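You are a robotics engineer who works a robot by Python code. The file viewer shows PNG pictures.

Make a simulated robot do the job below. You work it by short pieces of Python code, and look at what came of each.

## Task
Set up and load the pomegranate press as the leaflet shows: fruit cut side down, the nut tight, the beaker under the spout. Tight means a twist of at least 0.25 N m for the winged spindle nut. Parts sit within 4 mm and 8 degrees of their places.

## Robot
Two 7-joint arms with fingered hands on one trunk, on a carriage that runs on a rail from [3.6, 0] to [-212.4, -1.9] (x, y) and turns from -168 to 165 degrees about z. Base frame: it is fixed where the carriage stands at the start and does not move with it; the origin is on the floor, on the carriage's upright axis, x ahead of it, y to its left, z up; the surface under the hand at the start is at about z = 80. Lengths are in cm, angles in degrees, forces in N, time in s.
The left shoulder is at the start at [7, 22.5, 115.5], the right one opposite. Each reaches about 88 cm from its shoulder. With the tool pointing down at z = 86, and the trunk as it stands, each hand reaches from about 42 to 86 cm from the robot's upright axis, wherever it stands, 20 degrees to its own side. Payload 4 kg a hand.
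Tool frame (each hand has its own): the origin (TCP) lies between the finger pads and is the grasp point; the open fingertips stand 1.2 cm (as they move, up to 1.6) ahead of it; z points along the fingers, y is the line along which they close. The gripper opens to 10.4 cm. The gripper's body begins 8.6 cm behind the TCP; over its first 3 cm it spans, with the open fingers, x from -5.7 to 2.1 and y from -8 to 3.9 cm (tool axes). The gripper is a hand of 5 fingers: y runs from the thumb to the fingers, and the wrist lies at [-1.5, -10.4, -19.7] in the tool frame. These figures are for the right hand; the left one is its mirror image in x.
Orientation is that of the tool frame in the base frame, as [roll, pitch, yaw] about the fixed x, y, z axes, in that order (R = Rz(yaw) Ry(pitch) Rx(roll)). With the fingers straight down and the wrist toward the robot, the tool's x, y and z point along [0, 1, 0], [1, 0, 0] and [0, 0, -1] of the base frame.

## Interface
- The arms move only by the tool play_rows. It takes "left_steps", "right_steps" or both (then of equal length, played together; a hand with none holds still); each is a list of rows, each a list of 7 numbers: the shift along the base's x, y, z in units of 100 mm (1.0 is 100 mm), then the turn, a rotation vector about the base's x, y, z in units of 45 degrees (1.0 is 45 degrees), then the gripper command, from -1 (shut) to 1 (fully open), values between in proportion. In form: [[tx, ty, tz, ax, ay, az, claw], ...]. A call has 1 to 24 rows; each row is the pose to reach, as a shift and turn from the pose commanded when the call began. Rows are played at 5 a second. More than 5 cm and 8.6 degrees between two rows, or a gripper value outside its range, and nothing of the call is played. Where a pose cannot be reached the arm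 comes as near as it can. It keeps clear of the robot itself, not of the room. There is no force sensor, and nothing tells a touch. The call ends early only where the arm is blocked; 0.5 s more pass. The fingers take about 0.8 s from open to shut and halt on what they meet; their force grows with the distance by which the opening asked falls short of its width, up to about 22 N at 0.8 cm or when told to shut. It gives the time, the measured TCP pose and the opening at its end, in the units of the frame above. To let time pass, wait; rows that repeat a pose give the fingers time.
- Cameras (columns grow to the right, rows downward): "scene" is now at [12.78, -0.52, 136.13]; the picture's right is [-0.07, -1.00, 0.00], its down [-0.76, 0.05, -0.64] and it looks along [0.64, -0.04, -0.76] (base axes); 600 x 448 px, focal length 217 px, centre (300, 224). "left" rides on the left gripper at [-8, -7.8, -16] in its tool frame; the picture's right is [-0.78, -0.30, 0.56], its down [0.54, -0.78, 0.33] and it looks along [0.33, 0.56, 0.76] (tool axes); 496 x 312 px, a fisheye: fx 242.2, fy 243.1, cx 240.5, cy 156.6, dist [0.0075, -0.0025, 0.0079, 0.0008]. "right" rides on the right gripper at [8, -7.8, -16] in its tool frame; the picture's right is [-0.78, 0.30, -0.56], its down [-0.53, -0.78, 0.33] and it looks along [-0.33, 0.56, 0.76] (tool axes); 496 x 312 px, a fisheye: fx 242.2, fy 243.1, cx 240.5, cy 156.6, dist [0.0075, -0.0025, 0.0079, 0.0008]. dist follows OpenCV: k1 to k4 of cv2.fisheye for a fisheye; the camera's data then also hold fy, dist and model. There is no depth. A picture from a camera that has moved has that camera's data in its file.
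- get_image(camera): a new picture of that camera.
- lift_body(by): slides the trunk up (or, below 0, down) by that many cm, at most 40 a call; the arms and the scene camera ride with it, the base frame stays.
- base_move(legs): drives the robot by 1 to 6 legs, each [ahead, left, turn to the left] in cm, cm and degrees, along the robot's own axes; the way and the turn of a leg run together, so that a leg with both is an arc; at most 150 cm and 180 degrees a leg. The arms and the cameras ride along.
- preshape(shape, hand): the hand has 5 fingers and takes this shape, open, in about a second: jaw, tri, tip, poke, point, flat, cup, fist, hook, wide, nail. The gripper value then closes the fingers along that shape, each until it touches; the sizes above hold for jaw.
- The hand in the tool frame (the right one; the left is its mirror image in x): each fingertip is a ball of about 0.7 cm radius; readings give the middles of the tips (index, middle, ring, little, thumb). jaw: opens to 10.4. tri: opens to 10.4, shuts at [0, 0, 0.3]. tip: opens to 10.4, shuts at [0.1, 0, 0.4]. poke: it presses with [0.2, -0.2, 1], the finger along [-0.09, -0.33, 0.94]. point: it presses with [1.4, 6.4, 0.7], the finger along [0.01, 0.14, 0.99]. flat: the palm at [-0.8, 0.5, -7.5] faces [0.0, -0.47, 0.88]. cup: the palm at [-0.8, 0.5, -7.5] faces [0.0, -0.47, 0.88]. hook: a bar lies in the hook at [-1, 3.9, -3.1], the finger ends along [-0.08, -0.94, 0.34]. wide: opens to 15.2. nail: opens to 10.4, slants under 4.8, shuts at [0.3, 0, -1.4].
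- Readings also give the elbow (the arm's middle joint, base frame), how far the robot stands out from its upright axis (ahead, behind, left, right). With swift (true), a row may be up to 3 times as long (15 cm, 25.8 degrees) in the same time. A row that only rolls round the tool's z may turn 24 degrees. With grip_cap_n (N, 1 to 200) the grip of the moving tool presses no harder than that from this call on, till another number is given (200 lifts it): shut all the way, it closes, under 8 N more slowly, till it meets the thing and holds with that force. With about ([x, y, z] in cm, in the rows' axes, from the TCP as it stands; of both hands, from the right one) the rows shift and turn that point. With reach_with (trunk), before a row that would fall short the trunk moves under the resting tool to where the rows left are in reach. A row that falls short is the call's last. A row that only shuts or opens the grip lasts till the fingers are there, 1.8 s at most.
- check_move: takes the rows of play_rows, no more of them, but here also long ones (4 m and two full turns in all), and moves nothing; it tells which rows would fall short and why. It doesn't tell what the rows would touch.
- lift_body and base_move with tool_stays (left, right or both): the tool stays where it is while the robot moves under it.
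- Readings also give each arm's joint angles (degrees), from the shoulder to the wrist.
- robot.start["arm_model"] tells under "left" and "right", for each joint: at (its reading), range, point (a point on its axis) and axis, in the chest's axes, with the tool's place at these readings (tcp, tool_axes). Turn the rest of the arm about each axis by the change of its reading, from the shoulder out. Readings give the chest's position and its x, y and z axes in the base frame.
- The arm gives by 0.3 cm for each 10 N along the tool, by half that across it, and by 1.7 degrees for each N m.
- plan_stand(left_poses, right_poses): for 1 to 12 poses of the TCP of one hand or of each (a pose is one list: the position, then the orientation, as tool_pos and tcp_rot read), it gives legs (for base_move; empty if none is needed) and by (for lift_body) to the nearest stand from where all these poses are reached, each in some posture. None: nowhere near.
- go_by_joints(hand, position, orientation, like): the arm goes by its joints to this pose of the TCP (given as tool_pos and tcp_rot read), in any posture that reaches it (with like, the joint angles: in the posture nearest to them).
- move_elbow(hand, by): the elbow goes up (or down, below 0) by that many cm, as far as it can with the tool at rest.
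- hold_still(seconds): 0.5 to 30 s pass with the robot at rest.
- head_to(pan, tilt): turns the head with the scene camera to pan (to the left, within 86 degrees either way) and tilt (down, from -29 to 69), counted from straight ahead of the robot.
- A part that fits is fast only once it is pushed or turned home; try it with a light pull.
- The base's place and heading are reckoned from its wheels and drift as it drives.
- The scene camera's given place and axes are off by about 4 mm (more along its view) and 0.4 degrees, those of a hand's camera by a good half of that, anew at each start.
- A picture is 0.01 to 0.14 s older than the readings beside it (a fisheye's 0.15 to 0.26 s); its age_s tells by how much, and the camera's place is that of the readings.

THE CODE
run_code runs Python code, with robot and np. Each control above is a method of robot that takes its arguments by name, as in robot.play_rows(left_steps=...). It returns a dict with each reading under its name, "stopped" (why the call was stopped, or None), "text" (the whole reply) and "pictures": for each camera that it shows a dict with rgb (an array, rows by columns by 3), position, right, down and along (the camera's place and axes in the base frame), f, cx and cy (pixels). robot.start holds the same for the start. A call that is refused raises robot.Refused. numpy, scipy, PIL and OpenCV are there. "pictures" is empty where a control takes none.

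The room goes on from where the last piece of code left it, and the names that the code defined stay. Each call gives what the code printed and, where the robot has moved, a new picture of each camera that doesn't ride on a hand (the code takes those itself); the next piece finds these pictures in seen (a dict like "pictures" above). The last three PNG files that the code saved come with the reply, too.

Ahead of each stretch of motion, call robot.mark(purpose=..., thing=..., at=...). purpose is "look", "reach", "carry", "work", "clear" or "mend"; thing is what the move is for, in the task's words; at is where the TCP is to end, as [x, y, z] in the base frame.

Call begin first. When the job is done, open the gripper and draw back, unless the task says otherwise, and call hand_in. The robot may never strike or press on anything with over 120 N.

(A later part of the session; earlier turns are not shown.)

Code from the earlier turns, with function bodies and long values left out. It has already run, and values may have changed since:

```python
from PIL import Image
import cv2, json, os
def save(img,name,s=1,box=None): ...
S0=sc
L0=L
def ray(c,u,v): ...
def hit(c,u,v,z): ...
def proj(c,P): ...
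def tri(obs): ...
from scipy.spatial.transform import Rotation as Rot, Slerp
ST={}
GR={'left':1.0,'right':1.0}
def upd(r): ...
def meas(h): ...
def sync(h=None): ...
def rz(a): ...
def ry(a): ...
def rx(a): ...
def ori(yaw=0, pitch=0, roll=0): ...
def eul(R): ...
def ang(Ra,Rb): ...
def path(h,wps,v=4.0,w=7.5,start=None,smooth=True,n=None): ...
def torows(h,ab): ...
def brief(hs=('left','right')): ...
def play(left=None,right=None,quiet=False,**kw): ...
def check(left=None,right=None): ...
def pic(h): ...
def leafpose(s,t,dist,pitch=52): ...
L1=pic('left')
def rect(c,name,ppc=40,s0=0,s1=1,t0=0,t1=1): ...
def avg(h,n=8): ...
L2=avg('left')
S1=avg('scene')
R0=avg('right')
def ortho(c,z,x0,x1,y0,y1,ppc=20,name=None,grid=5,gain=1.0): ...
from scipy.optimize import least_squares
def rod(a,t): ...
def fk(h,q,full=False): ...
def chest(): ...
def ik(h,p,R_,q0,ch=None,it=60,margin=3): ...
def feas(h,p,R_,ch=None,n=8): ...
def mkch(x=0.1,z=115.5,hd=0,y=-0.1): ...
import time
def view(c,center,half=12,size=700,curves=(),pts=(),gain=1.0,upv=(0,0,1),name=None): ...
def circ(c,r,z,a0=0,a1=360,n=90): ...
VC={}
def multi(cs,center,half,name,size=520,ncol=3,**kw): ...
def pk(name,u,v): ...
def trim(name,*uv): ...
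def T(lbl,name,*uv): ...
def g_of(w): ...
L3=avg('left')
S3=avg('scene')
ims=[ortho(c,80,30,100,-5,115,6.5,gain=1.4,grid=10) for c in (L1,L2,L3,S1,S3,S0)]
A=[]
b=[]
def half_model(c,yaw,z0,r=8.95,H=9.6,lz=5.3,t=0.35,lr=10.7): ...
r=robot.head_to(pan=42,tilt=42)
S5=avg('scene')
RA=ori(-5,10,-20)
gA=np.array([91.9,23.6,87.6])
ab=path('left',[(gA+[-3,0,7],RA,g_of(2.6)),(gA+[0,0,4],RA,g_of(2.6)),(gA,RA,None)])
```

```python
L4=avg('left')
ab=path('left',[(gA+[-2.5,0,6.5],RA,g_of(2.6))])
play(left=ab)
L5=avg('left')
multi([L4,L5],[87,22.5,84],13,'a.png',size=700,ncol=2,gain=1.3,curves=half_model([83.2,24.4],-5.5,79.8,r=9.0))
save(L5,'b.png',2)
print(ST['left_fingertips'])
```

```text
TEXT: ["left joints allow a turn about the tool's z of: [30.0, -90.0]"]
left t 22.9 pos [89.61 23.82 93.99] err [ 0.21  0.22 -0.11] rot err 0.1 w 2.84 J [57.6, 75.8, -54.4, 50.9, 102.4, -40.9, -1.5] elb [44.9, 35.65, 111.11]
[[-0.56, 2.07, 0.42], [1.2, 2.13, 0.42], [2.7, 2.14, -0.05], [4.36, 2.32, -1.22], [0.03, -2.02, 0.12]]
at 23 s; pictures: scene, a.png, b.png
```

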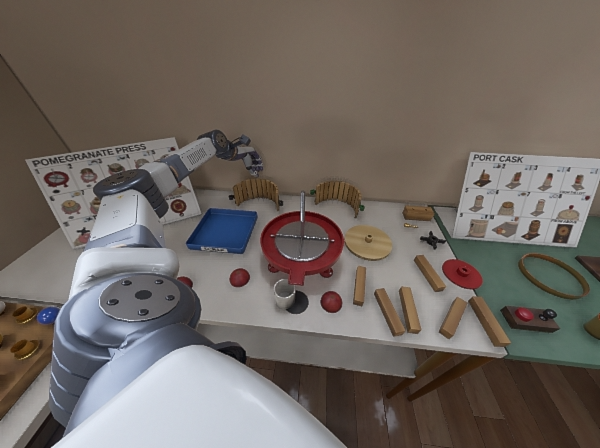

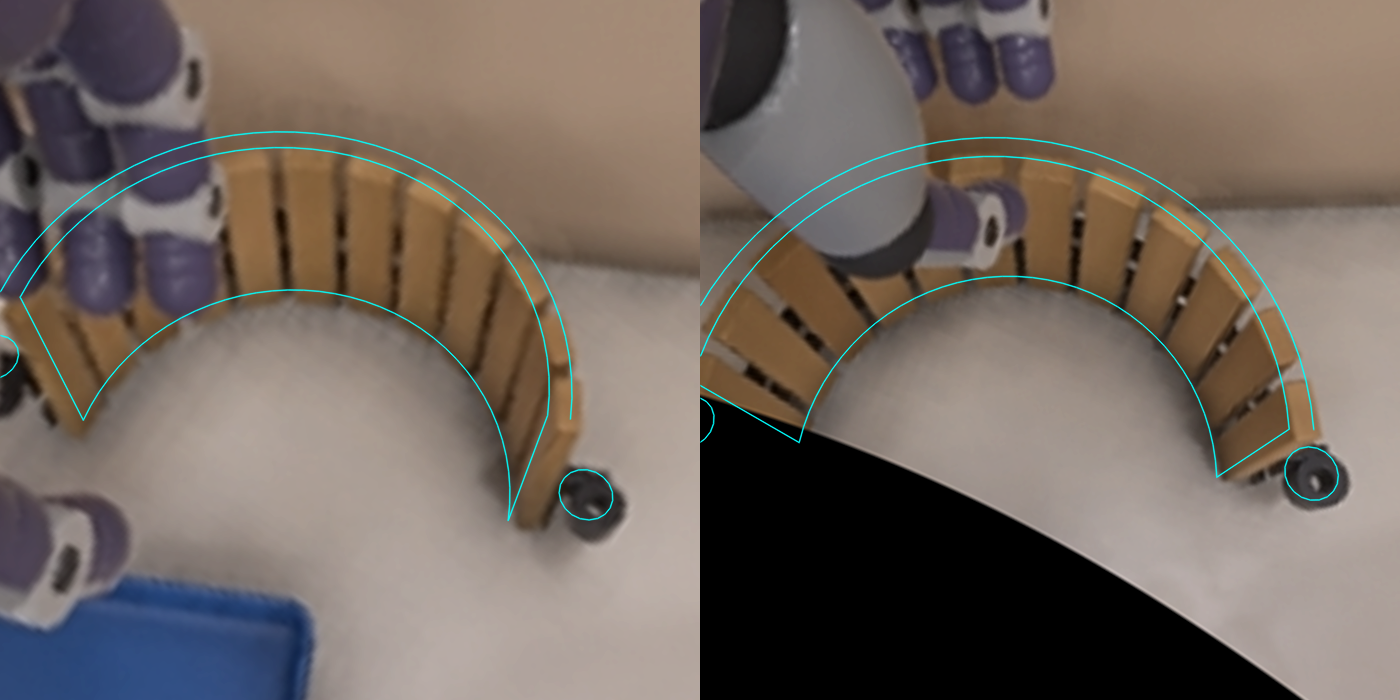

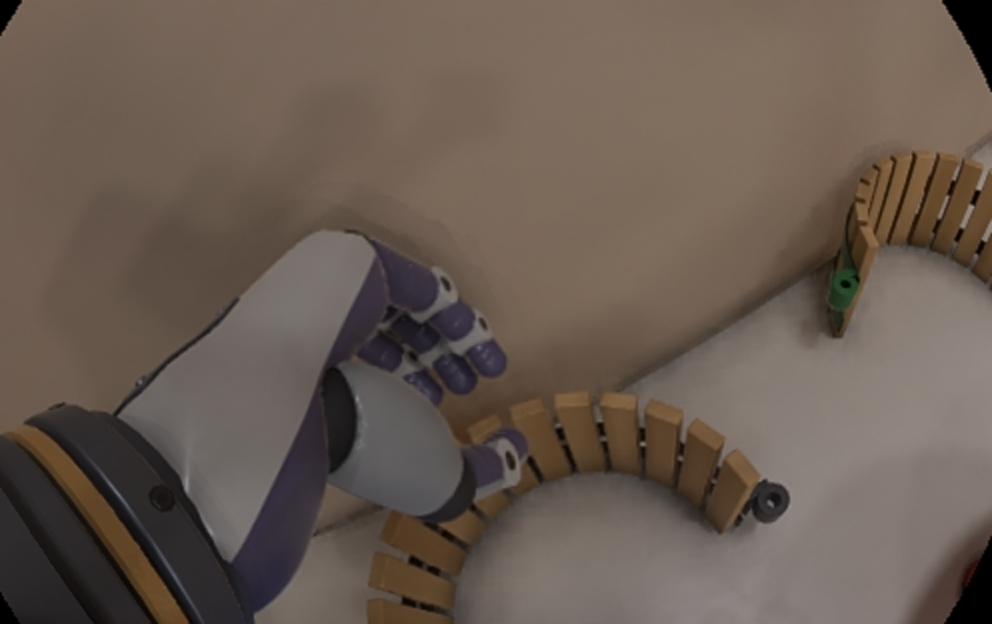

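```python
print('red',hit(L5,972/2,578/2,80.5),hit(L5,972/2,578/2,90.5))
def curvedist(c,u,v,C):
    q=proj(c,C);d=q-[u,v];i=np.argmin((d**2).sum(1));i=min(max(i,1),len(q)-2)
    t=q[i+1]-q[i-1];t/=np.linalg.norm(t);return d[i,0]*t[1]-d[i,1]*t[0]
top=[pk('a.png',*x) for x in [(250,164),(311,163),(371,172),(427,195),(480,240),(1048,176),(1114,186),(1174,216),(1228,262),(1266,322),(1289,395)]]
bot=[pk('a.png',*x) for x in [(254,303),(311,300),(364,311),(413,337),(456,374),(110,392),(155,343),(1000,284),(1050,287),(1098,302),(1142,330),(1178,370),(1203,415),(870,335),(828,385)]]
lug=[pk('a.png',591,501),pk('a.png',1318,481)]
def res(x):
    cx,cy,r,z0,H=x
    return [curvedist(*o,circ([cx,cy],r,z0+H,-100,100,400)) for o in top]+[curvedist(*o,circ([cx,cy],r,z0,-100,100,400)) for o in bot]+[(z0-79.85)/0.3*0.5]
s=least_squares(res,[83,24.4,8.7,79.8,9.4]);print(s.x,np.abs(s.fun).max(),np.sqrt(np.diag(np.linalg.inv(s.jac.T@s.jac)))*0.5)
print(tri(lug))
save(np.clip(L5['rgb']*1.8,0,255).astype(np.uint8),'b.png',5,(400,220,496,312))
```

```text
red [70.21  3.69 80.5 ] [73.05 10.09 90.5 ]
[82.78 24.28  8.89 79.21  9.87] 2.0160326951155567 [0.07 0.04 0.08 0.23 0.09]
(array([81.89, 13.58, 85.23]), [array([-0. ,  0.1]), array([ 0. , -0.1])])
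at 23 s; pictures: b.png
```

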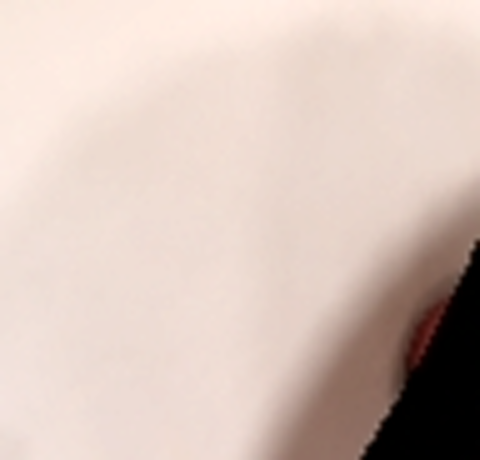

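```python
gA=np.array([91.55,23.35,87.2])
ab=path('left',[(gA+[-0.2,0,4],RA,None),(gA,RA,None,2.0)])
play(left=ab)
L6=avg('left',3)
save(L6,'a.png',2)
print(ST['left_fingertips'])
```

```text
TEXT: ["left joints allow a turn about the tool's z of: [10.0, -70.0]"]
left t 24.0 pos [90.91 23.24 90.24] err [-0.64 -0.11  3.04] rot err 4.5 w 2.6 J [52.0, 68.9, -49.8, 41.7, 107.4, -33.9, -11.5] elb [46.32, 33.05, 108.1]
[[-0.65, 2.05, 0.41], [0.95, 1.17, 0.02], [2.7, 1.86, 0.07], [4.28, 2.24, -1.29], [-0.09, -2.09, 0.36]]
at 24 s; pictures: scene, a.png
```

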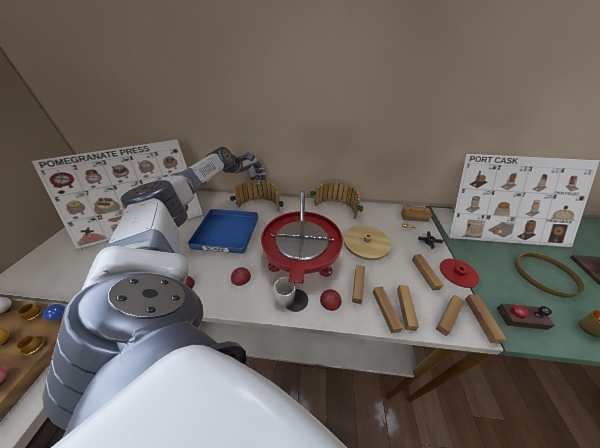

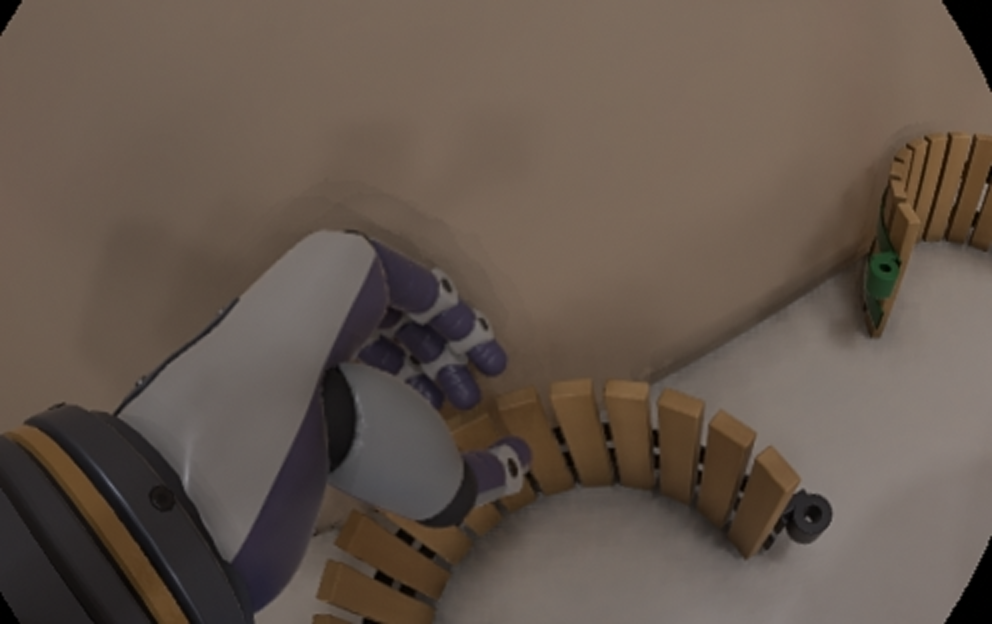

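```python
def tips(h):
    p,R_=meas(h);return p+np.array(ST[h+'_fingertips'])@R_.T
print(tips('left'),ST['chest position'])
robot.mark(purpose='mend',thing='basket half with black lugs',at=[91.6,23.4,92])
ab=[(np.array([91.3,23.35,91.0]),RA,GR['left']),(np.array([91.4,23.35,92.0]),RA,GR['left']),(np.array([91.7,23.35,92.0]),RA,GR['left'])]
play(left=ab)
print(tips('left'),ST['chest position'])
L7=avg('left',4)
multi([L6,L7],[89,22.5,86],9,'a.png',size=700,ncol=2,gain=1.3,curves=half_model([82.8,24.3],-4.8,79.4,r=9.15,H=9.8,lz=5.8),pts=tips('left'))
```

```text
[[92.88 22.36 90.59]
 [92.18 24.05 90.19]
 [93.11 25.61 89.73]
 [93.42 27.55 90.52]
 [88.95 23.15 89.43]] [-1.21, -0.32, 115.59]
TEXT: ["left joints allow a turn about the tool's z of: [10.0, -70.0]"]
left t 25.1 pos [90.73 23.29 91.16] err [-0.97 -0.06 -0.84] rot err 0.8 w 2.44 J [56.2, 70.2, -51.8, 43.4, 101.9, -39.9, -5.4] elb [46.22, 33.46, 109.4]
[[92.72 22.39 91.36]
 [92.5  24.13 90.53]
 [92.93 25.78 90.46]
 [93.3  27.58 91.29]
 [88.7  23.4  90.61]] [-0.44, 0.09, 115.66]
at 25 s; pictures: scene, a.png
```

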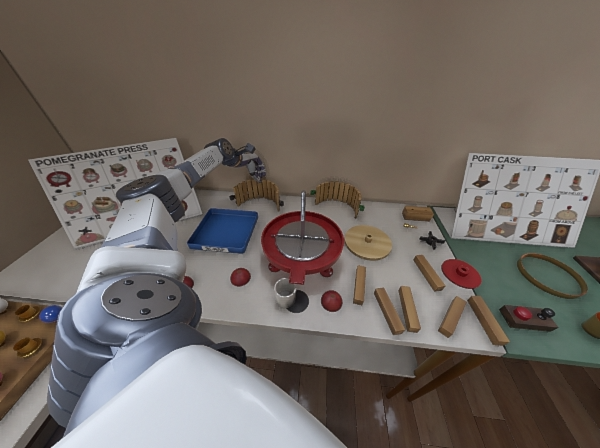

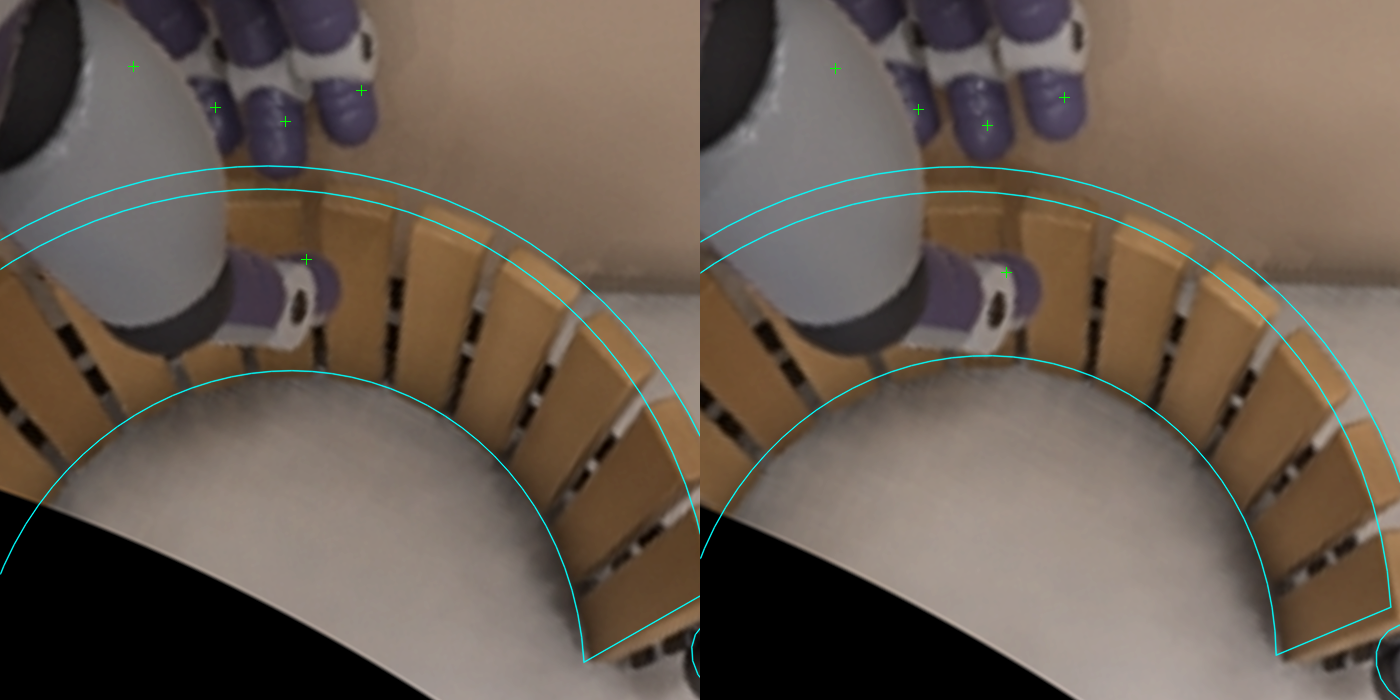

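```python
pm,Rm=meas('left')
def toolcam(c,pm,Rm):
    d=dict(c);d['position']=Rm.T@(c['position']-pm)
    for k in('right','down','along'): d[k]=Rm.T@c[k]
    return d
tc=toolcam(L7,pm,Rm)
ab=[(np.array([89.7,23.35,92.3]),RA,GR['left'])]
play(left=ab)
print(ST['chest position'],ST['left_fingertips'])
def hitplane(c,u,v,n,d0):
    d=ray(c,u,v);p=c['position'];n=np.array(n,float);return p+d*(d0-p@n)/(d@n)
for nm,(u,v) in dict(PIP=(446,287),DIP=(483,324),tip=(488,358),MCP=(345,232)).items():
    print(nm,[hitplane(tc,u/2,v/2,[1,0,0],x) for x in(-0.6,-1.2,-1.6)])
L8=avg('left',4)
S6=avg('scene');R1=avg('right',2)
multi([S6,L8],[90,23.5,95],10,'a.png',size=600,ncol=2,gain=1.3,pts=tips('left'))
```

```text
TEXT: ["left joints allow a turn about the tool's z of: [30.0, -90.0]"]
left t 25.8 pos [89.59 23.53 92.07] err [-0.11  0.18 -0.23] rot err 0.7 w 3.39 J [55.5, 75.0, -55.6, 50.6, 104.0, -37.6, -1.8] elb [45.1, 35.24, 110.83]
[-0.09, -0.0, 115.62] [[-0.65, 2.05, 0.41], [1.06, 3.28, 0.37], [2.7, 2.51, 0.05], [4.28, 2.24, -1.29], [0.03, -2.1, 0.19]]
PIP [array([-0.6 ,  4.83, -1.54]), array([-1.2 ,  3.8 , -2.69]), array([-1.6 ,  3.12, -3.46])]
DIP [array([-0.6 ,  3.74,  0.73]), array([-1.2,  2.8, -0.6]), array([-1.6 ,  2.18, -1.49])]
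tip [array([-0.6 ,  1.65,  0.  ]), array([-1.2 ,  0.89, -1.27]), array([-1.6 ,  0.37, -2.13])]
MCP [array([-0.6 ,  4.45, -7.4 ]), array([-1.2 ,  3.46, -8.09]), array([-1.6 ,  2.8 , -8.55])]
at 26 s; pictures: scene, a.png
```

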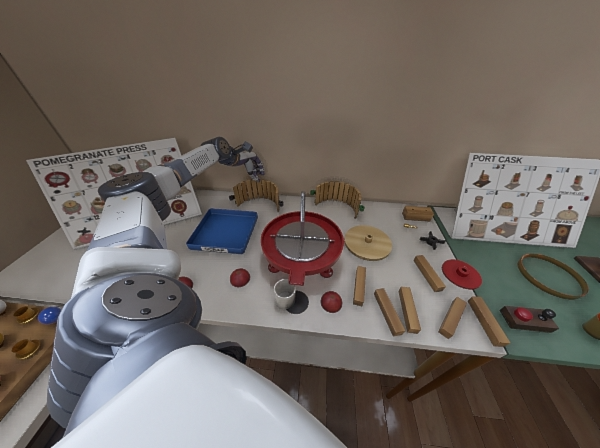

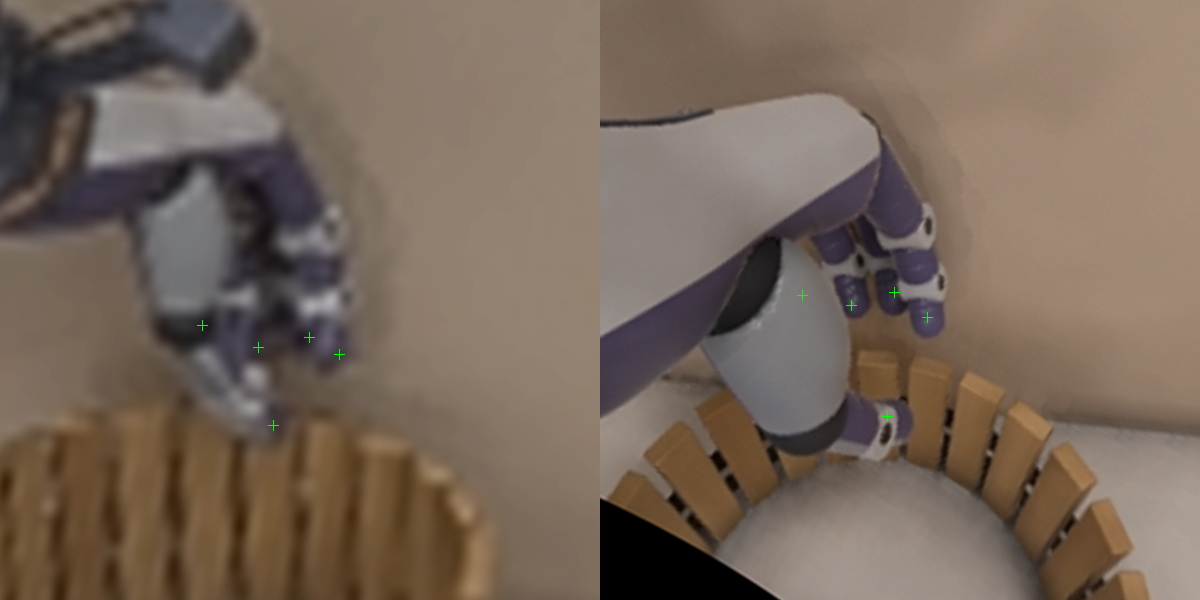

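```python
CA=np.array([82.8,24.3]);yA=-4.8
phi=yA+37.5
RA=ori(phi,5,-20)
u=np.array([np.cos(np.radians(phi)),np.sin(np.radians(phi)),0])
gA=np.r_[CA,87.1]+9.0*u
print(gA)
robot.mark(purpose='reach',thing='basket half with black lugs',at=list(gA))
ab=path('left',[([88.6,26.5,93],ori(15,8,-20),g_of(3.0)),(gA+[0,0,5],RA,None)])
check(left=ab+path('left',[(gA,RA,None)],start=ab[-1]))
play(left=ab)
print(tips('left'),ST['chest position'],ST['left_fingertips'])
L9=avg('left',4)
multi([L9],[88,25.5,86],10,'a.png',size=700,ncol=2,gain=1.3,curves=half_model(CA,yA,79.5,r=9.15,H=9.5,lz=5.7),pts=tips('left'))
```

```text
[90.37 29.16 87.1 ]
8 rows: every row is in reach
left fingertips at the last pose, as now bent (base frame): [[92.4, 29.7, 87.1], [92.5, 31.6, 86.5], [90.7, 32.5, 86.4], [89.7, 34.1, 86.9], [88.6, 28.0, 86.6]]
TEXT: ["left joints allow a turn about the tool's z of: [20.0, -60.0]"]
left t 28.0 pos [90.42 29.31 92.06] err [ 0.05  0.15 -0.04] rot err 0.3 w 2.79 J [59.5, 77.2, -61.6, 58.4, 59.2, -45.2, 65.8] elb [44.82, 36.01, 111.57]
[[92.58 29.89 92.02]
 [91.85 31.27 91.47]
 [90.93 32.73 91.37]
 [90.01 34.35 91.94]
 [88.57 27.97 91.53]] [0.02, 0.01, 115.54] [[-0.56, 2.12, 0.45], [1.1, 2.2, 0.44], [2.75, 2.21, -0.06], [4.3, 2.37, -1.23], [0.0, -2.32, 0.34]]
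at 28 s; pictures: scene, a.png
```

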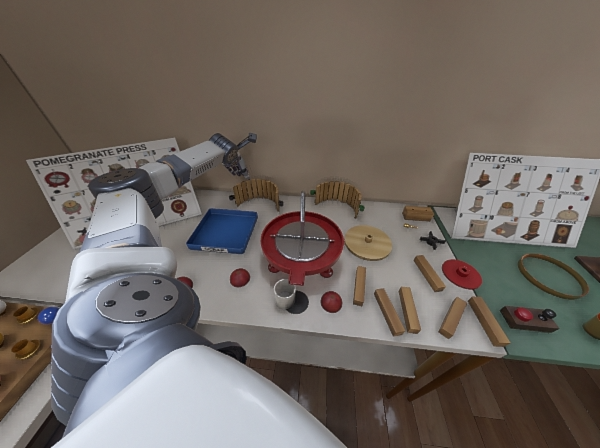

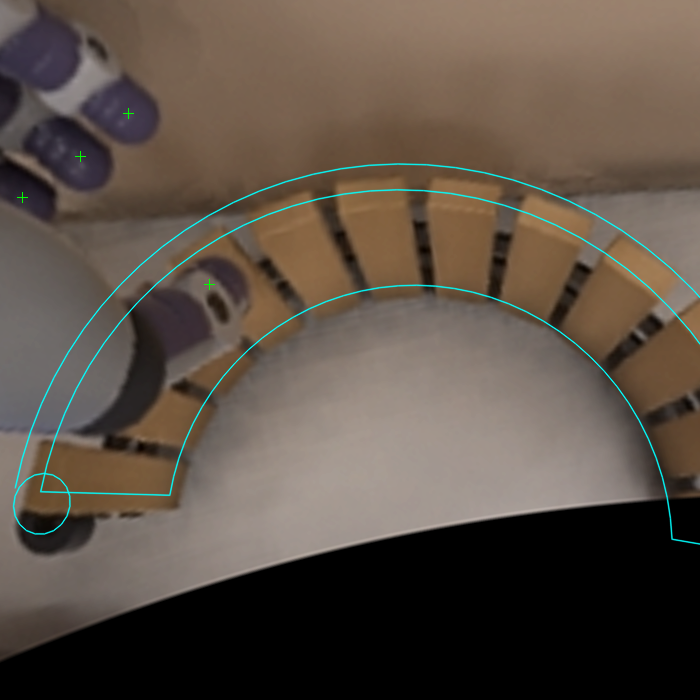

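```python
CA=np.array([82.4,24.3])
gA=np.r_[CA,87.0]+9.1*u
ab=path('left',[(gA+[0,0,3.5],RA,None,1.5),(gA,RA,None,1.5)])
play(left=ab)
e=meas('left')[0]-gA
print(ST['left_fingertips'],ST['chest position'])
if np.linalg.norm(e)<0.45:
    play(left=[(gA,RA,-1)])
    print(ST['left_fingertips'])
L10=avg('left',4);M10=meas('left')
save(L10,'a.png',2)
```

```text
TEXT: ["left joints allow a turn about the tool's z of: [20.0, -60.0]"]
left t 29.7 pos [90.08 29.07 86.92] err [ 0.02 -0.15 -0.08] rot err 0.3 w 2.79 J [53.8, 75.8, -62.9, 57.2, 57.9, -39.0, 70.3] elb [44.87, 35.72, 110.28]
[[-0.56, 2.12, 0.45], [1.1, 2.2, 0.44], [2.75, 2.21, -0.06], [4.3, 2.37, -1.23], [0.0, -2.32, 0.34]] [0.03, 0.0, 115.54]
TEXT: ["left joints allow a turn about the tool's z of: [20.0, -60.0]"]
left t 31.3 pos [89.9  29.19 86.95] err [-0.16 -0.03 -0.05] rot err 0.2 w 0.27 J [53.7, 75.7, -62.9, 57.2, 57.9, -39.0, 70.2] elb [44.87, 35.72, 110.28]
[[-0.73, 0.82, 0.39], [1.2, 0.82, 0.44], [2.74, 0.38, 0.04], [4.3, 0.37, -1.2], [-0.1, -1.03, 0.3]]
at 31 s; pictures: scene, a.png
```

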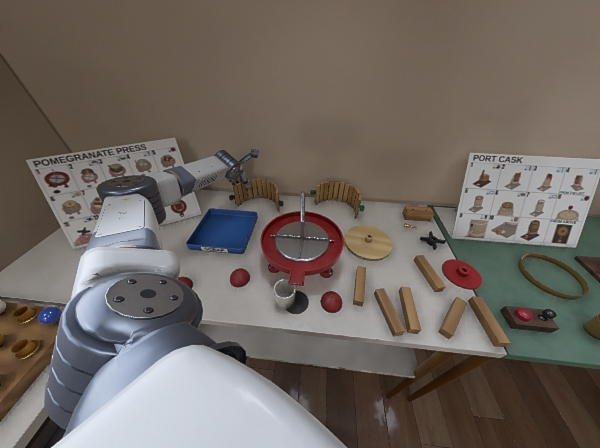

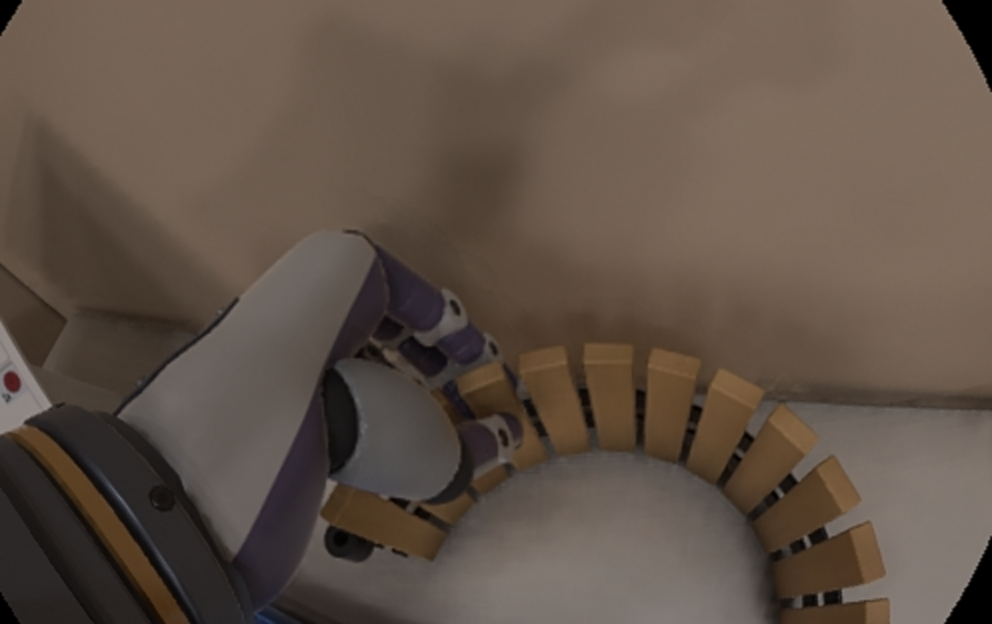

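```python
robot.mark(purpose='carry',thing='basket half with black lugs',at=[66.6,8.1,96])
ab=path('left',[(gA+[-0.3,0,2],RA,None,1.2),(gA+[-3,-1,8],RA,None,2.5),(gA+[-7,-5,15],RA,None,3)])
play(left=ab)
print(ST['left_fingertips'])
L11=avg('left',4);M11=meas('left')
Image.fromarray(cv2.resize(np.hstack([L10['rgb'][130:,130:],L11['rgb'][130:,130:]]),None,fx=2,fy=2,interpolation=cv2.INTER_CUBIC)).save('a.png')
```

```text
TEXT: ["left joints allow a turn about the tool's z of: [120.0, -100.0]"]
left t 33.5 pos [ 82.93  24.27 102.05] err [-0.13  0.05  0.05] rot err 0.3 w 0.06 J [61.0, 88.4, -54.3, 86.6, 55.2, -64.2, 78.1] elb [40.68, 40.4, 115.49]
[[-0.58, 0.71, 0.35], [1.12, 0.6, 0.41], [2.74, 0.09, -0.1], [4.28, 0.32, -1.25], [-0.08, -1.11, 0.31]]
at 33 s; pictures: scene, a.png
```

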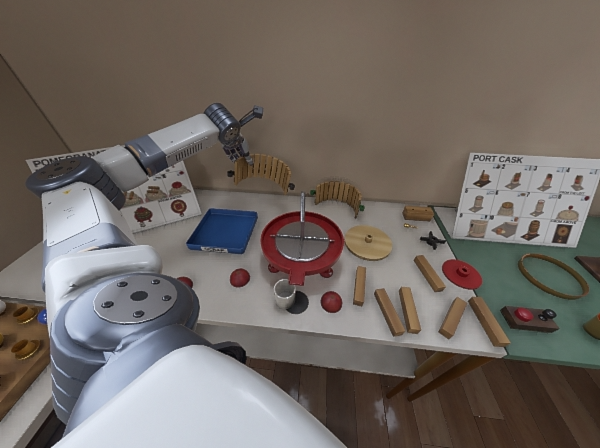

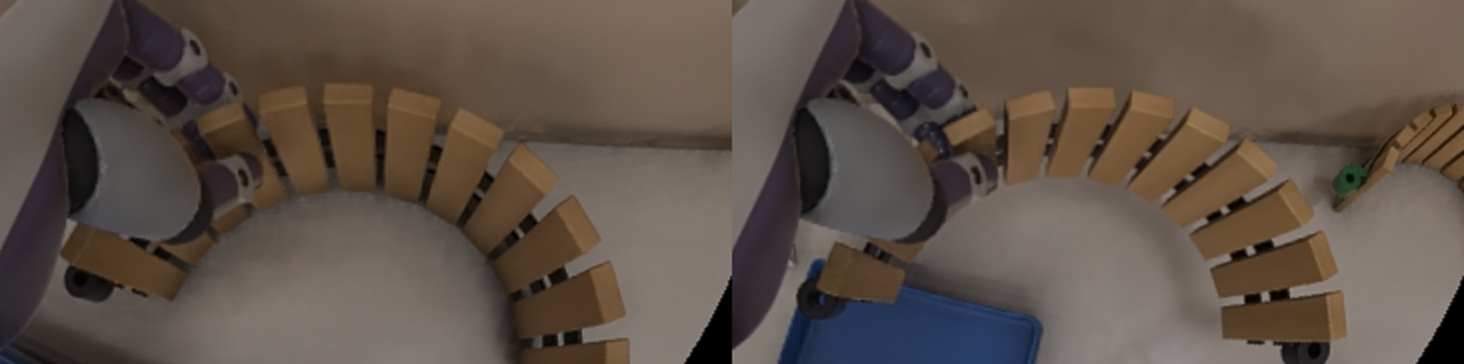

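```python
HM=dict(ri=8.8,H=9.6,t=0.75,w=1.85,lr=10.75,lz={'b':5.6,'g':7.3})
def hp(kind,i=0,col='b',m=None):
    m=m or HM
    if kind=='lug': return np.array([0,m['lr']*i,m['lz'][col]])
    a=np.radians(-82.5+15*i);u=np.array([np.cos(a),np.sin(a),0])
    return {'top':u*m['ri']+[0,0,m['H']],'bot':u*m['ri'],'topc':u*(m['ri']+m['t']/2)+[0,0,m['H']],'topo':u*(m['ri']+m['t'])+[0,0,m['H']],'boto':u*(m['ri']+m['t'])}[kind]
def half_curves(t,R_,col='b'):
    cs=[]
    for i in range(12):
        a=np.radians(-82.5+15*i);u=np.array([np.cos(a),np.sin(a),0]);v=np.array([-u[1],u[0],0])*HM['w']/2;z=np.array([0,0,HM['H']]);o=u*HM['ri'];o2=u*(HM['ri']+HM['t'])
        cs.append(np.array([o+v+z,o+v,o-v,o-v+z,o+v+z,o2+v+z,o2-v+z,o-v+z]))
    for s in(-1,1):
        cs+= [circ([0,s*HM['lr']],r_,HM['lz'][col],n=16) for r_ in(0.35,1.0)]
    return [c@R_.T+t for c in cs]
def fithalf(obs,t0,yaw0,col='b',extra=None):
    def res(x):
        R_=Rot.from_rotvec(x[3:]).as_matrix()@rz(yaw0)
        out=[proj(c,R_@hp(k,i,col)+x[:3])[0]-[u,v] for c,k,i,u,v in obs]
        out=np.concatenate(out)
        return out if extra is None else np.r_[out,extra(x[:3],R_)]
    s=least_squares(res,np.r_[t0,0,0,0],loss='soft_l1')
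    R_=Rot.from_rotvec(s.x[3:]).as_matrix()@rz(yaw0)
    print('t',s.x[:3],'rpy',eul(R_),'rms',np.sqrt(np.mean(s.fun**2)))
    return s.x[:3],R_
def o11(k,i,u,v): return (L11,k,i,(u-732)/2+130-0.25,v/2+130-0.25)
obs=[o11('top',i,*x) for i,x in enumerate([(1329,316),(1323,256),(1292,203),(1253,160),(1206,125),(1152,103),(1092,99),(1030,105),(970,128)])]
obs+=[o11('bot',i,*x) for i,x in enumerate([(1222,322),(1215,281),(1198,243),(1172,213),(1139,191),(1103,179),(1063,177),(1022,182)])]
obs+=[o11('bot',11,897,287),o11('lug',-1,1312,351),o11('lug',1,817,300)]
tH,RH=fithalf(obs,[75,19,92],-5)
L12=avg('left',2);S7=avg('scene',4)
print(np.abs(L12['rgb'].astype(float)-L11['rgb'])[150:,280:460].mean())
multi([L12,S7],tH+[3,0,4],14,'a.png',size=700,ncol=2,gain=1.3,curves=half_curves(tH,RH),pts=tips('left'))
print('tips in half frame',(tips('left')-tH)@RH)
```

```text
t [76.52 19.57 93.13] rpy [12.47 -3.02  4.63] rms 1.0302167801276947
1.8876543209876544
tips in half frame [[8.17 5.65 7.39]
 [7.34 6.85 6.51]
 [6.09 8.06 6.18]
 [5.4  9.86 6.4 ]
 [6.34 5.19 7.29]]
at 33 s; pictures: a.png
```

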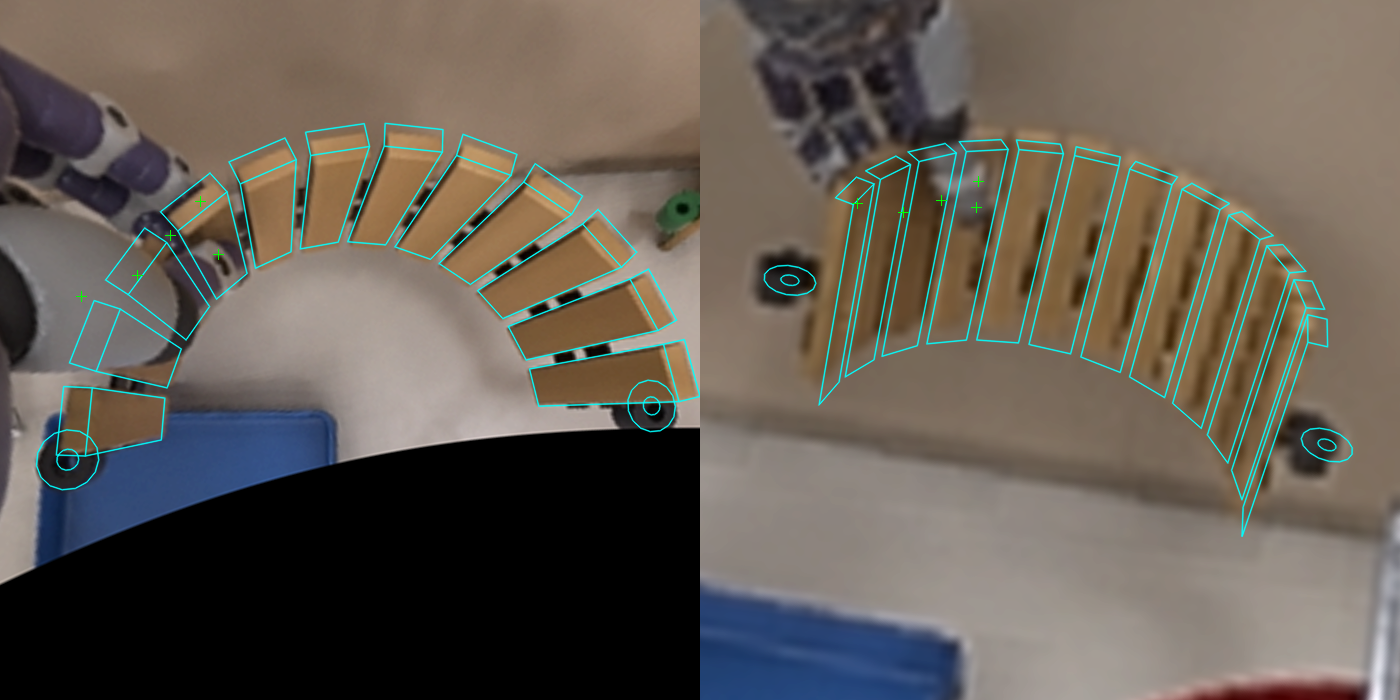

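```python
def rel(M,t,R_): return M[1].T@(t-M[0]),M[1].T@R_
def handfor(REL,t,R_):
    Rh=R_@REL[1].T;return np.array(t,float)-Rh@REL[0],Rh
REL=rel(M11,tH,RH)
p1,Rh=handfor(REL,[62,3.5,93.5],rz(0))
pF,_=handfor(REL,[59.3,2.5,88.5],rz(0))
print(p1,pF,'spindle top in tool at end',Rh.T@(np.array([59.3,2.5,106.2])-pF), 'tool z',Rh[:,2])
ab=path('left',[(p1,Rh,None)],v=2.5,w=4)
check(left=ab+path('left',[(pF,Rh,None)],start=ab[-1]))
play(left=ab)
L13=avg('left',4);M13=meas('left');S8=avg('scene',4)
t13=M13[0]+M13[1]@REL[0];R13=M13[1]@REL[1]
def press_curves(c=(59.3,2.5),yaw=0,zf=88.5):
    c=np.array(c[:2]);u=rz(yaw)[:2,0];v=rz(yaw)[:2,1]
    return [circ(c,8.3,zf+0.8),circ(c,12.7,zf+2.0),circ(c,0.6,106.2,n=16),np.array([[*(c+v*9.9),zf+.6],[*(c-v*9.9),zf+.6]]),np.array([[*(c+u*7.85),zf+.9],[*(c-u*7.85),zf+.9]])]
multi([L13,S8],[62,3,95],16,'a.png',size=760,ncol=2,gain=1.2,curves=half_curves(t13,R13)+press_curves())
```

```text
[ 69.22   9.41 100.95] [66.52  8.41 95.95] spindle top in tool at end [-6.36 -9.77 -7.51] tool z [ 0.19 -0.46 -0.87]
11 rows: every row is in reach
left fingertips at the last pose, as now bent (base frame): [[67.4, 8.3, 95.8], [66.6, 9.4, 95.0], [65.3, 10.6, 94.6], [64.6, 12.4, 94.8], [65.6, 7.7, 95.8]]
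TEXT: ["left joints allow a turn about the tool's z of: [50.0, -90.0]"]
left t 35.7 pos [ 69.34   9.35 100.95] err [ 0.12 -0.06 -0.  ] rot err 0.2 w 0.05 J [57.4, 93.2, -54.3, 118.9, 56.0, -68.2, 107.5] elb [38.96, 41.84, 116.44]
at 36 s; pictures: scene, a.png
```

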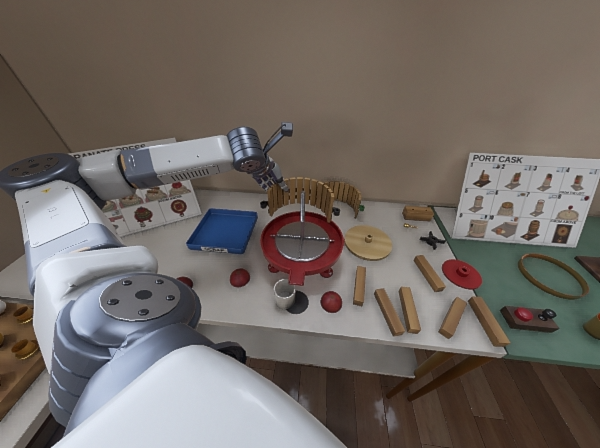

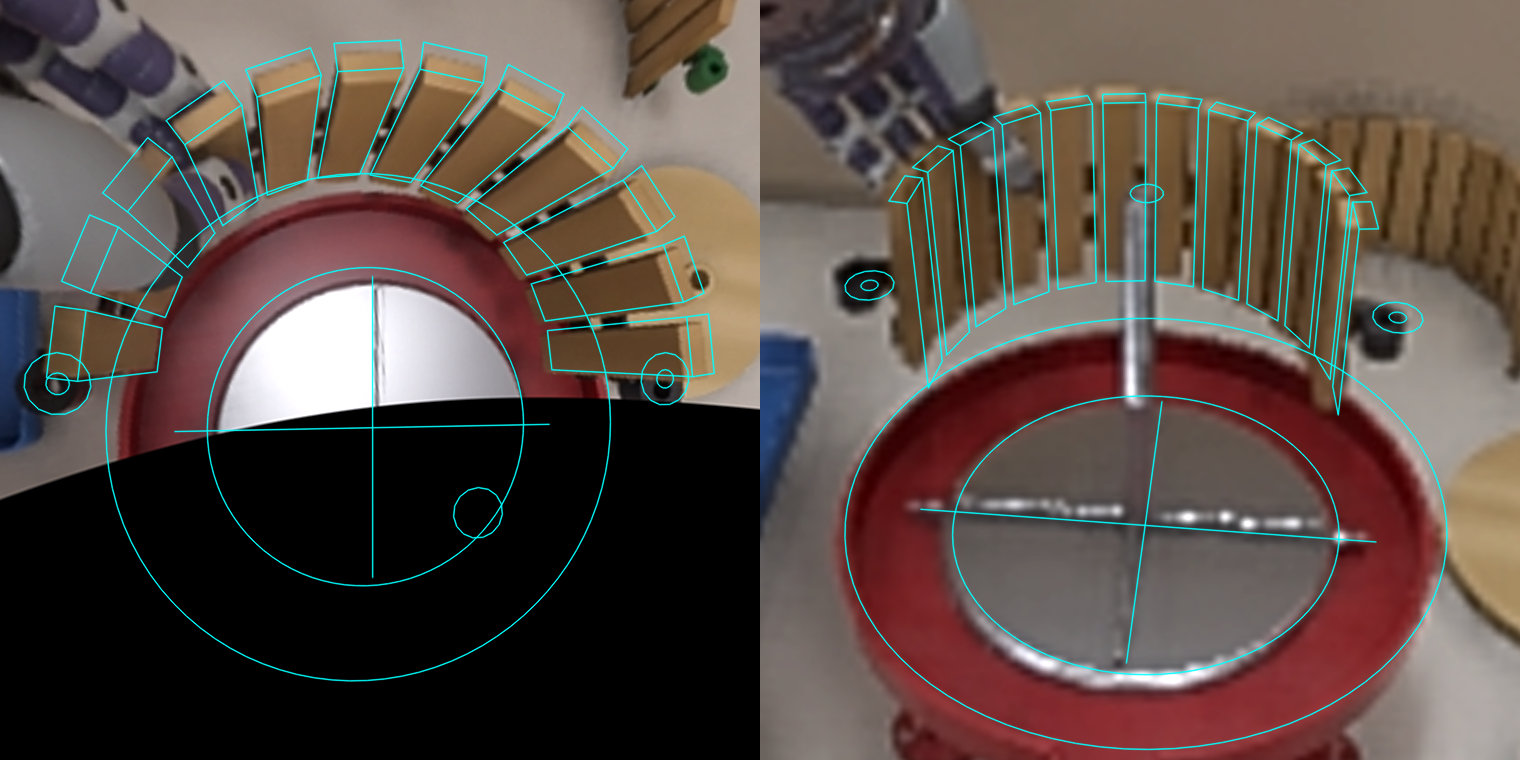

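```python
from scipy.ndimage import map_coordinates, gaussian_filter
PAR={};PRI={}
def par(n,v,sig=None):
    PAR[n]=np.array(v,float);PRI[n]=(np.array(v,float),np.ones(len(v))*(1e3 if sig is None else np.array(sig,float)))
par('cam_scene',[0]*6,[.3,.3,.5,.35,.35,.35]);par('cam_left',[0]*6,[.2,.2,.25,.2,.2,.2]);par('cam_right',[0]*6,[.2,.2,.25,.2,.2,.2])
par('st0',[0,0,0],1e-4);par('st1',[0,0,0],[.5,.5,.6])
VIEWS={}
def addview(n,c,cam,st):
    VIEWS[n]=(c,cam,st);par('v_'+n,[0]*6,[.04,.04,.04,.06,.06,.06])
def corr(c,cam,st=None,v=None,P=PAR):
    Rc=np.array([c['right'],c['down'],c['along']]).T
    m=P['cam_'+cam]+(0 if v is None else v)
    p=c['position']+Rc@m[:3];Rc=Rc@Rot.from_rotvec(np.radians(m[3:])).as_matrix()
    if st is not None:
        s=P['st%d'%st];a=np.radians(s[2]);Z=np.array([[np.cos(a),-np.sin(a),0],[np.sin(a),np.cos(a),0],[0,0,1]]);p=Z@p+[s[0],s[1],0];Rc=Z@Rc
    d=dict(c);d.update(position=p,right=Rc[:,0],down=Rc[:,1],along=Rc[:,2]);return d
def W(n,P=PAR):
    c,cam,st=VIEWS[n];return corr(c,cam,st,P['v_'+n],P)
for n,cam,st in [('S0','scene',0),('S1','scene',0),('S2','scene',0),('S3','scene',0),('S4','scene',0),('L0','left',0),('R0','right',0),('L3','left',0),('S5','scene',1),('S8','scene',1),('L4','left',1),('L5','left',1),('L13','left',1)]:
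    addview(n,globals()[n],cam,st)
par('press',[59.2,2.5]);par('bed',[8.3,88.4,89.2]);par('rim',[12.7,90.3]);par('disc',[68.8,-19.8,8.3,80.8]);par('tz',[79.8]);par('coaster',[43,2.5,3.35]);par('plate',[58.3,-47.3,5.5,80.4])
CYL={ # name: (fun(P)->cx,cy,r,zbot,ztop ; channel weights (inside minus outside >0), use near side, min contrast)
 'bed':(lambda P:(*P['press'],P['bed'][0],P['bed'][1],P['bed'][2]),[-1,1,0],True,8),
 'rim':(lambda P:(*P['press'],P['rim'][0],0,P['rim'][1]),[0,-1,0],False,15),
 'disc':(lambda P:(*P['disc'][:3],P['tz'][0],P['disc'][3]),[1,0,-1],True,8),
 'coaster':(lambda P:(*P['coaster'],P['tz'][0],P['tz'][0]+0.05),[0,-1,0],True,20),
 'plate':(lambda P:(*P['plate'][:3],P['tz'][0],P['plate'][3]),[1,-1,0],True,12)}
def cylpts(cy,a,near):
    cx,cy_,r,zb,zt=cy;return np.stack([cx+r*np.cos(a),cy_+r*np.sin(a),np.where(near,zb,zt)],1)
def edges(c,Q,Nn,ch,thr,rad=4):
    img=c['rgb'].astype(float)@np.array(ch,float);H,Wd=img.shape
    s=np.arange(-rad,rad+.01,.25);X=Q[:,None,:]+s[None,:,None]*Nn[:,None,:]
    pr=map_coordinates(img,[X[...,1],X[...,0]],order=3,mode='nearest')
    blk=map_coordinates(c['rgb'].sum(2).astype(float),[X[...,1],X[...,0]],order=0,mode='constant').min(1)
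    g=-np.gradient(gaussian_filter(pr,[0,1.5]),axis=1)*4
    i=g.argmax(1);ok=(i>1)&(i<len(s)-2)&(g.max(1)>thr)&(blk>4)
    i=np.clip(i,1,len(s)-2);k=np.arange(len(Q));den=g[k,i-1]-2*g[k,i]+g[k,i+1]
    off=s[i]+.25*np.clip(0.5*(g[k,i-1]-g[k,i+1])/np.where(np.abs(den)<1e-9,-1,den),-1,1)
    return Q+off[:,None]*Nn,ok
OBS={}
def detect(vn,nm,rad=4,arc=None,N=72):
    c=W(vn);f,ch,usenear,thr=CYL[nm];cy=f(PAR)
    a=np.radians(np.arange(N)*360/N+2.5) if arc is None else np.radians(np.linspace(*arc,N//2))
    near=((c['position'][0]-cy[0])*np.cos(a)+(c['position'][1]-cy[1])*np.sin(a))>cy[2]
    if not usenear: a=a[~near];near=near[~near]
    Q=proj(c,cylpts(cy,a,near));Tn=proj(c,cylpts(cy,a+1e-3,near))-Q;Nn=np.stack([Tn[:,1],-Tn[:,0]],1);Nn/=np.linalg.norm(Nn,axis=1)[:,None]
    cen=proj(c,[cy[0],cy[1],cy[4]]);Nn*=np.sign(((Q-cen)*Nn).sum(1))[:,None]
    q,ok=edges(c,Q,Nn,ch,thr,rad)
    if ok.sum()>=6:
        a,near=a[ok],near[ok];OBS[(vn,nm)]=(lambda P,a=a,near=near,f=f:cylpts(f(P),a,near),q[ok],Nn[ok],0.7)
    else: OBS.pop((vn,nm),None)
def addpt(vn,nm,u,v,sig=0.5,fun=None): OBS[(vn,nm)]=(fun or (lambda P,nm=nm:P[nm][None,:]),np.array([[u,v]]),None,sig)
def resid(P,keys=None):
    cams={};out={}
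    for k in (keys or OBS):
        f,q,Nn,sig=OBS[k]
        if k[0] not in cams: cams[k[0]]=W(k[0],P)
        d=proj(cams[k[0]],f(P))-q
        out[k]=(d.ravel() if Nn is None else (d*Nn).sum(1))/sig
    return out
def solve(free=None,show=True,keys=None):
    free=free or list(PAR);sz=[len(PAR[n]) for n in free];ix=np.r_[0,np.cumsum(sz)]
    def un(x):
        P=dict(PAR);P.update({n:x[ix[i]:ix[i+1]] for i,n in enumerate(free)});return P
    def fun(x):
        P=un(x);r=np.concatenate(list(resid(P,keys).values()))
        r=np.sign(r)*np.sqrt(2*np.log1p(r*r/2))
        return np.r_[r,np.concatenate([(P[n]-PRI[n][0])/PRI[n][1] for n in free])]
    s=least_squares(fun,np.concatenate([PAR[n] for n in free]),method='lm',max_nfev=8*ix[-1]+50,diff_step=None)
    PAR.update({k:v.copy() for k,v in un(s.x).items()})
    sd=np.sqrt(np.diag(np.linalg.inv(s.jac.T@s.jac)))
    if show:
        for i,n in enumerate(free):
            if not n.startswith('v_') and n!='st0': print(n,PAR[n],'+-',sd[ix[i]:ix[i+1]])
USE={'S0':'bed rim disc coaster plate','S1':'bed rim disc coaster','S2':'bed rim disc coaster plate','S3':'bed rim disc coaster plate','S4':'disc plate','L0':'bed rim disc coaster','R0':'bed rim disc plate','L3':'bed rim','S5':'bed rim disc coaster plate','S8':'bed rim disc coaster plate','L4':'bed rim','L13':'bed rim'}
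def redetect(rad):
    for vn,s in USE.items():
        for nm in s.split(): detect(vn,nm,rad)
# point features
def patches(feats,views,name,sz=110,span=3.3):
    rows=[]
    for nm in feats:
        P=PAR[nm];row=[]
        for vn in views:
            im=ortho(W(vn),P[2],P[0]-span/2,P[0]+span/2+1e-6,P[1]-span/2,P[1]+span/2+1e-6,sz/span,grid=0,gain=1.3)[:sz,:sz].copy()
            cv2.putText(im,vn+' '+nm,(1,10),0,0.35,(255,255,0),1);im[sz//2,sz//2-1:sz//2+2]=(0,255,0);im[sz//2-1:sz//2+2,sz//2]=(0,255,0);im[-1]=0;im[:,-1]=0
            row.append(im)
        rows.append(np.hstack(row))
    Image.fromarray(np.vstack(rows)).save(name)
    VC[name]=(feats,views,sz,span,{nm:PAR[nm].copy() for nm in feats},{vn:W(vn) for vn in views})
def click(name,*uvs,sig=0.5):
    feats,views,sz,span,Ps,Ws=VC[name]
    for u,v in uvs:
        nm=feats[int(v//sz)];vn=views[int(u//sz)];P=Ps[nm]+[span/2-(v%sz+.5)*span/sz,span/2-(u%sz+.5)*span/sz,0]
        addpt(vn,nm,*proj(Ws[vn],P)[0],sig)
t0=time.time()
redetect(6);solve(show=False);redetect(3);solve();print(time.time()-t0)
print({k:(len(v),round(float(np.median(np.abs(v))*0.7),2)) for k,v in resid(PAR).items()})
par('spt',[59.2,2.5,106.1]);par('hub',[68.9,-20.2,83]);par('gL',[89.6,1.4,86.9]);par('gR',[81.2,-18.1,86.9]);par('bR',[82.1,13.6,85.3]);par('nuth',[72,-43.5,82]);par('rph',[58,-47.4,82.2])
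patches(['spt','hub','gL','gR','bR','nuth','rph'],list(VIEWS),'a.png')
```

```text
cam_scene [-0.02 -0.12  0.27 -0.12  0.48 -0.26] +- [0.08 0.13 0.1  0.07 0.08 0.06]
cam_left [ 0.05 -0.25 -0.01 -0.06  0.12  0.13] +- [0.1  0.09 0.16 0.11 0.13 0.09]
cam_right [ 0.16  0.27 -0.3  -0.33 -0.05  0.09] +- [0.14 0.14 0.15 0.13 0.14 0.11]
st1 [ 0.11  0.11 -0.03] +- [0.05 0.08 0.07]
press [58.95  2.33] +- [0.11 0.08]
bed [ 8.25 88.59 89.28] +- [0.02 0.18 0.18]
rim [12.65 89.98] +- [0.03 0.18]
disc [ 68.57 -20.41   8.14  81.41] +- [0.15 0.11 0.03 0.21]
tz [80.45] +- [0.2]
coaster [42.98  2.19  3.47] +- [0.1  0.07 0.02]
plate [ 58.46 -48.27   5.42  80.69] +- [0.14 0.16 0.03 0.21]
25.932876348495483
{('S0', 'bed'): (70, 0.11), ('S0', 'rim'): (41, 0.13), ('S0', 'disc'): (67, 0.15), ('S0', 'coaster'): (53, 0.14), ('S0', 'plate'): (72, 0.07), ('S1', 'bed'): (70, 0.13), ('S1', 'rim'): (40, 0.15), ('S1', 'disc'): (49, 0.2), ('S1', 'coaster'): (48, 0.11), ('S2', 'bed'): (70, 0.08), ('S2', 'rim'): (42, 0.17), ('S2', 'disc'): (68, 0.14), ('S2', 'coaster'): (55, 0.09), ('S2', 'plate'): (72, 0.07), ('S3', 'bed'): (70, 0.11), ('S3', 'rim'): (41, 0.17), ('S3', 'disc'): (68, 0.12), ('S3', 'coaster'): (54, 0.11), ('S3', 'plate'): (72, 0.1), ('S4', 'disc'): (72, 0.21), ('S4', 'plate'): (72, 0.11), ('L0', 'bed'): (68, 0.22), ('L0', 'rim'): (53, 0.13), ('L0', 'disc'): (59, 0.1), ('L0', 'coaster'): (32, 0.14), ('R0', 'bed'): (58, 0.22), ('R0', 'rim'): (27, 0.12), ('R0', 'disc'): (72, 0.13), ('R0', 'plate'): (42, 0.24), ('L3', 'bed'): (15, 0.27), ('L3', 'rim'): (9, 0.47), ('S5', 'bed'): (70, 0.13), ('S5', 'rim'): (40, 0.16), ('S5', 'disc'): (68, 0.17), ('S5', 'coaster'): (53, 0.11), ('S5', 'plate'): (72, 0.05), ('S8', 'bed'): (69, 0.14), ('S8', 'rim'): (40, 0.14), ('S8', 'disc'): (68, 0.15), ('S8', 'coaster'):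 (53, 0.12), ('S8', 'plate'): (72, 0.05), ('L4', 'bed'): (20, 0.62), ('L4', 'rim'): (8, 0.36), ('L13', 'bed'): (23, 0.32), ('L13', 'rim'): (21, 0.33)}
at 36 s; pictures: a.png
```

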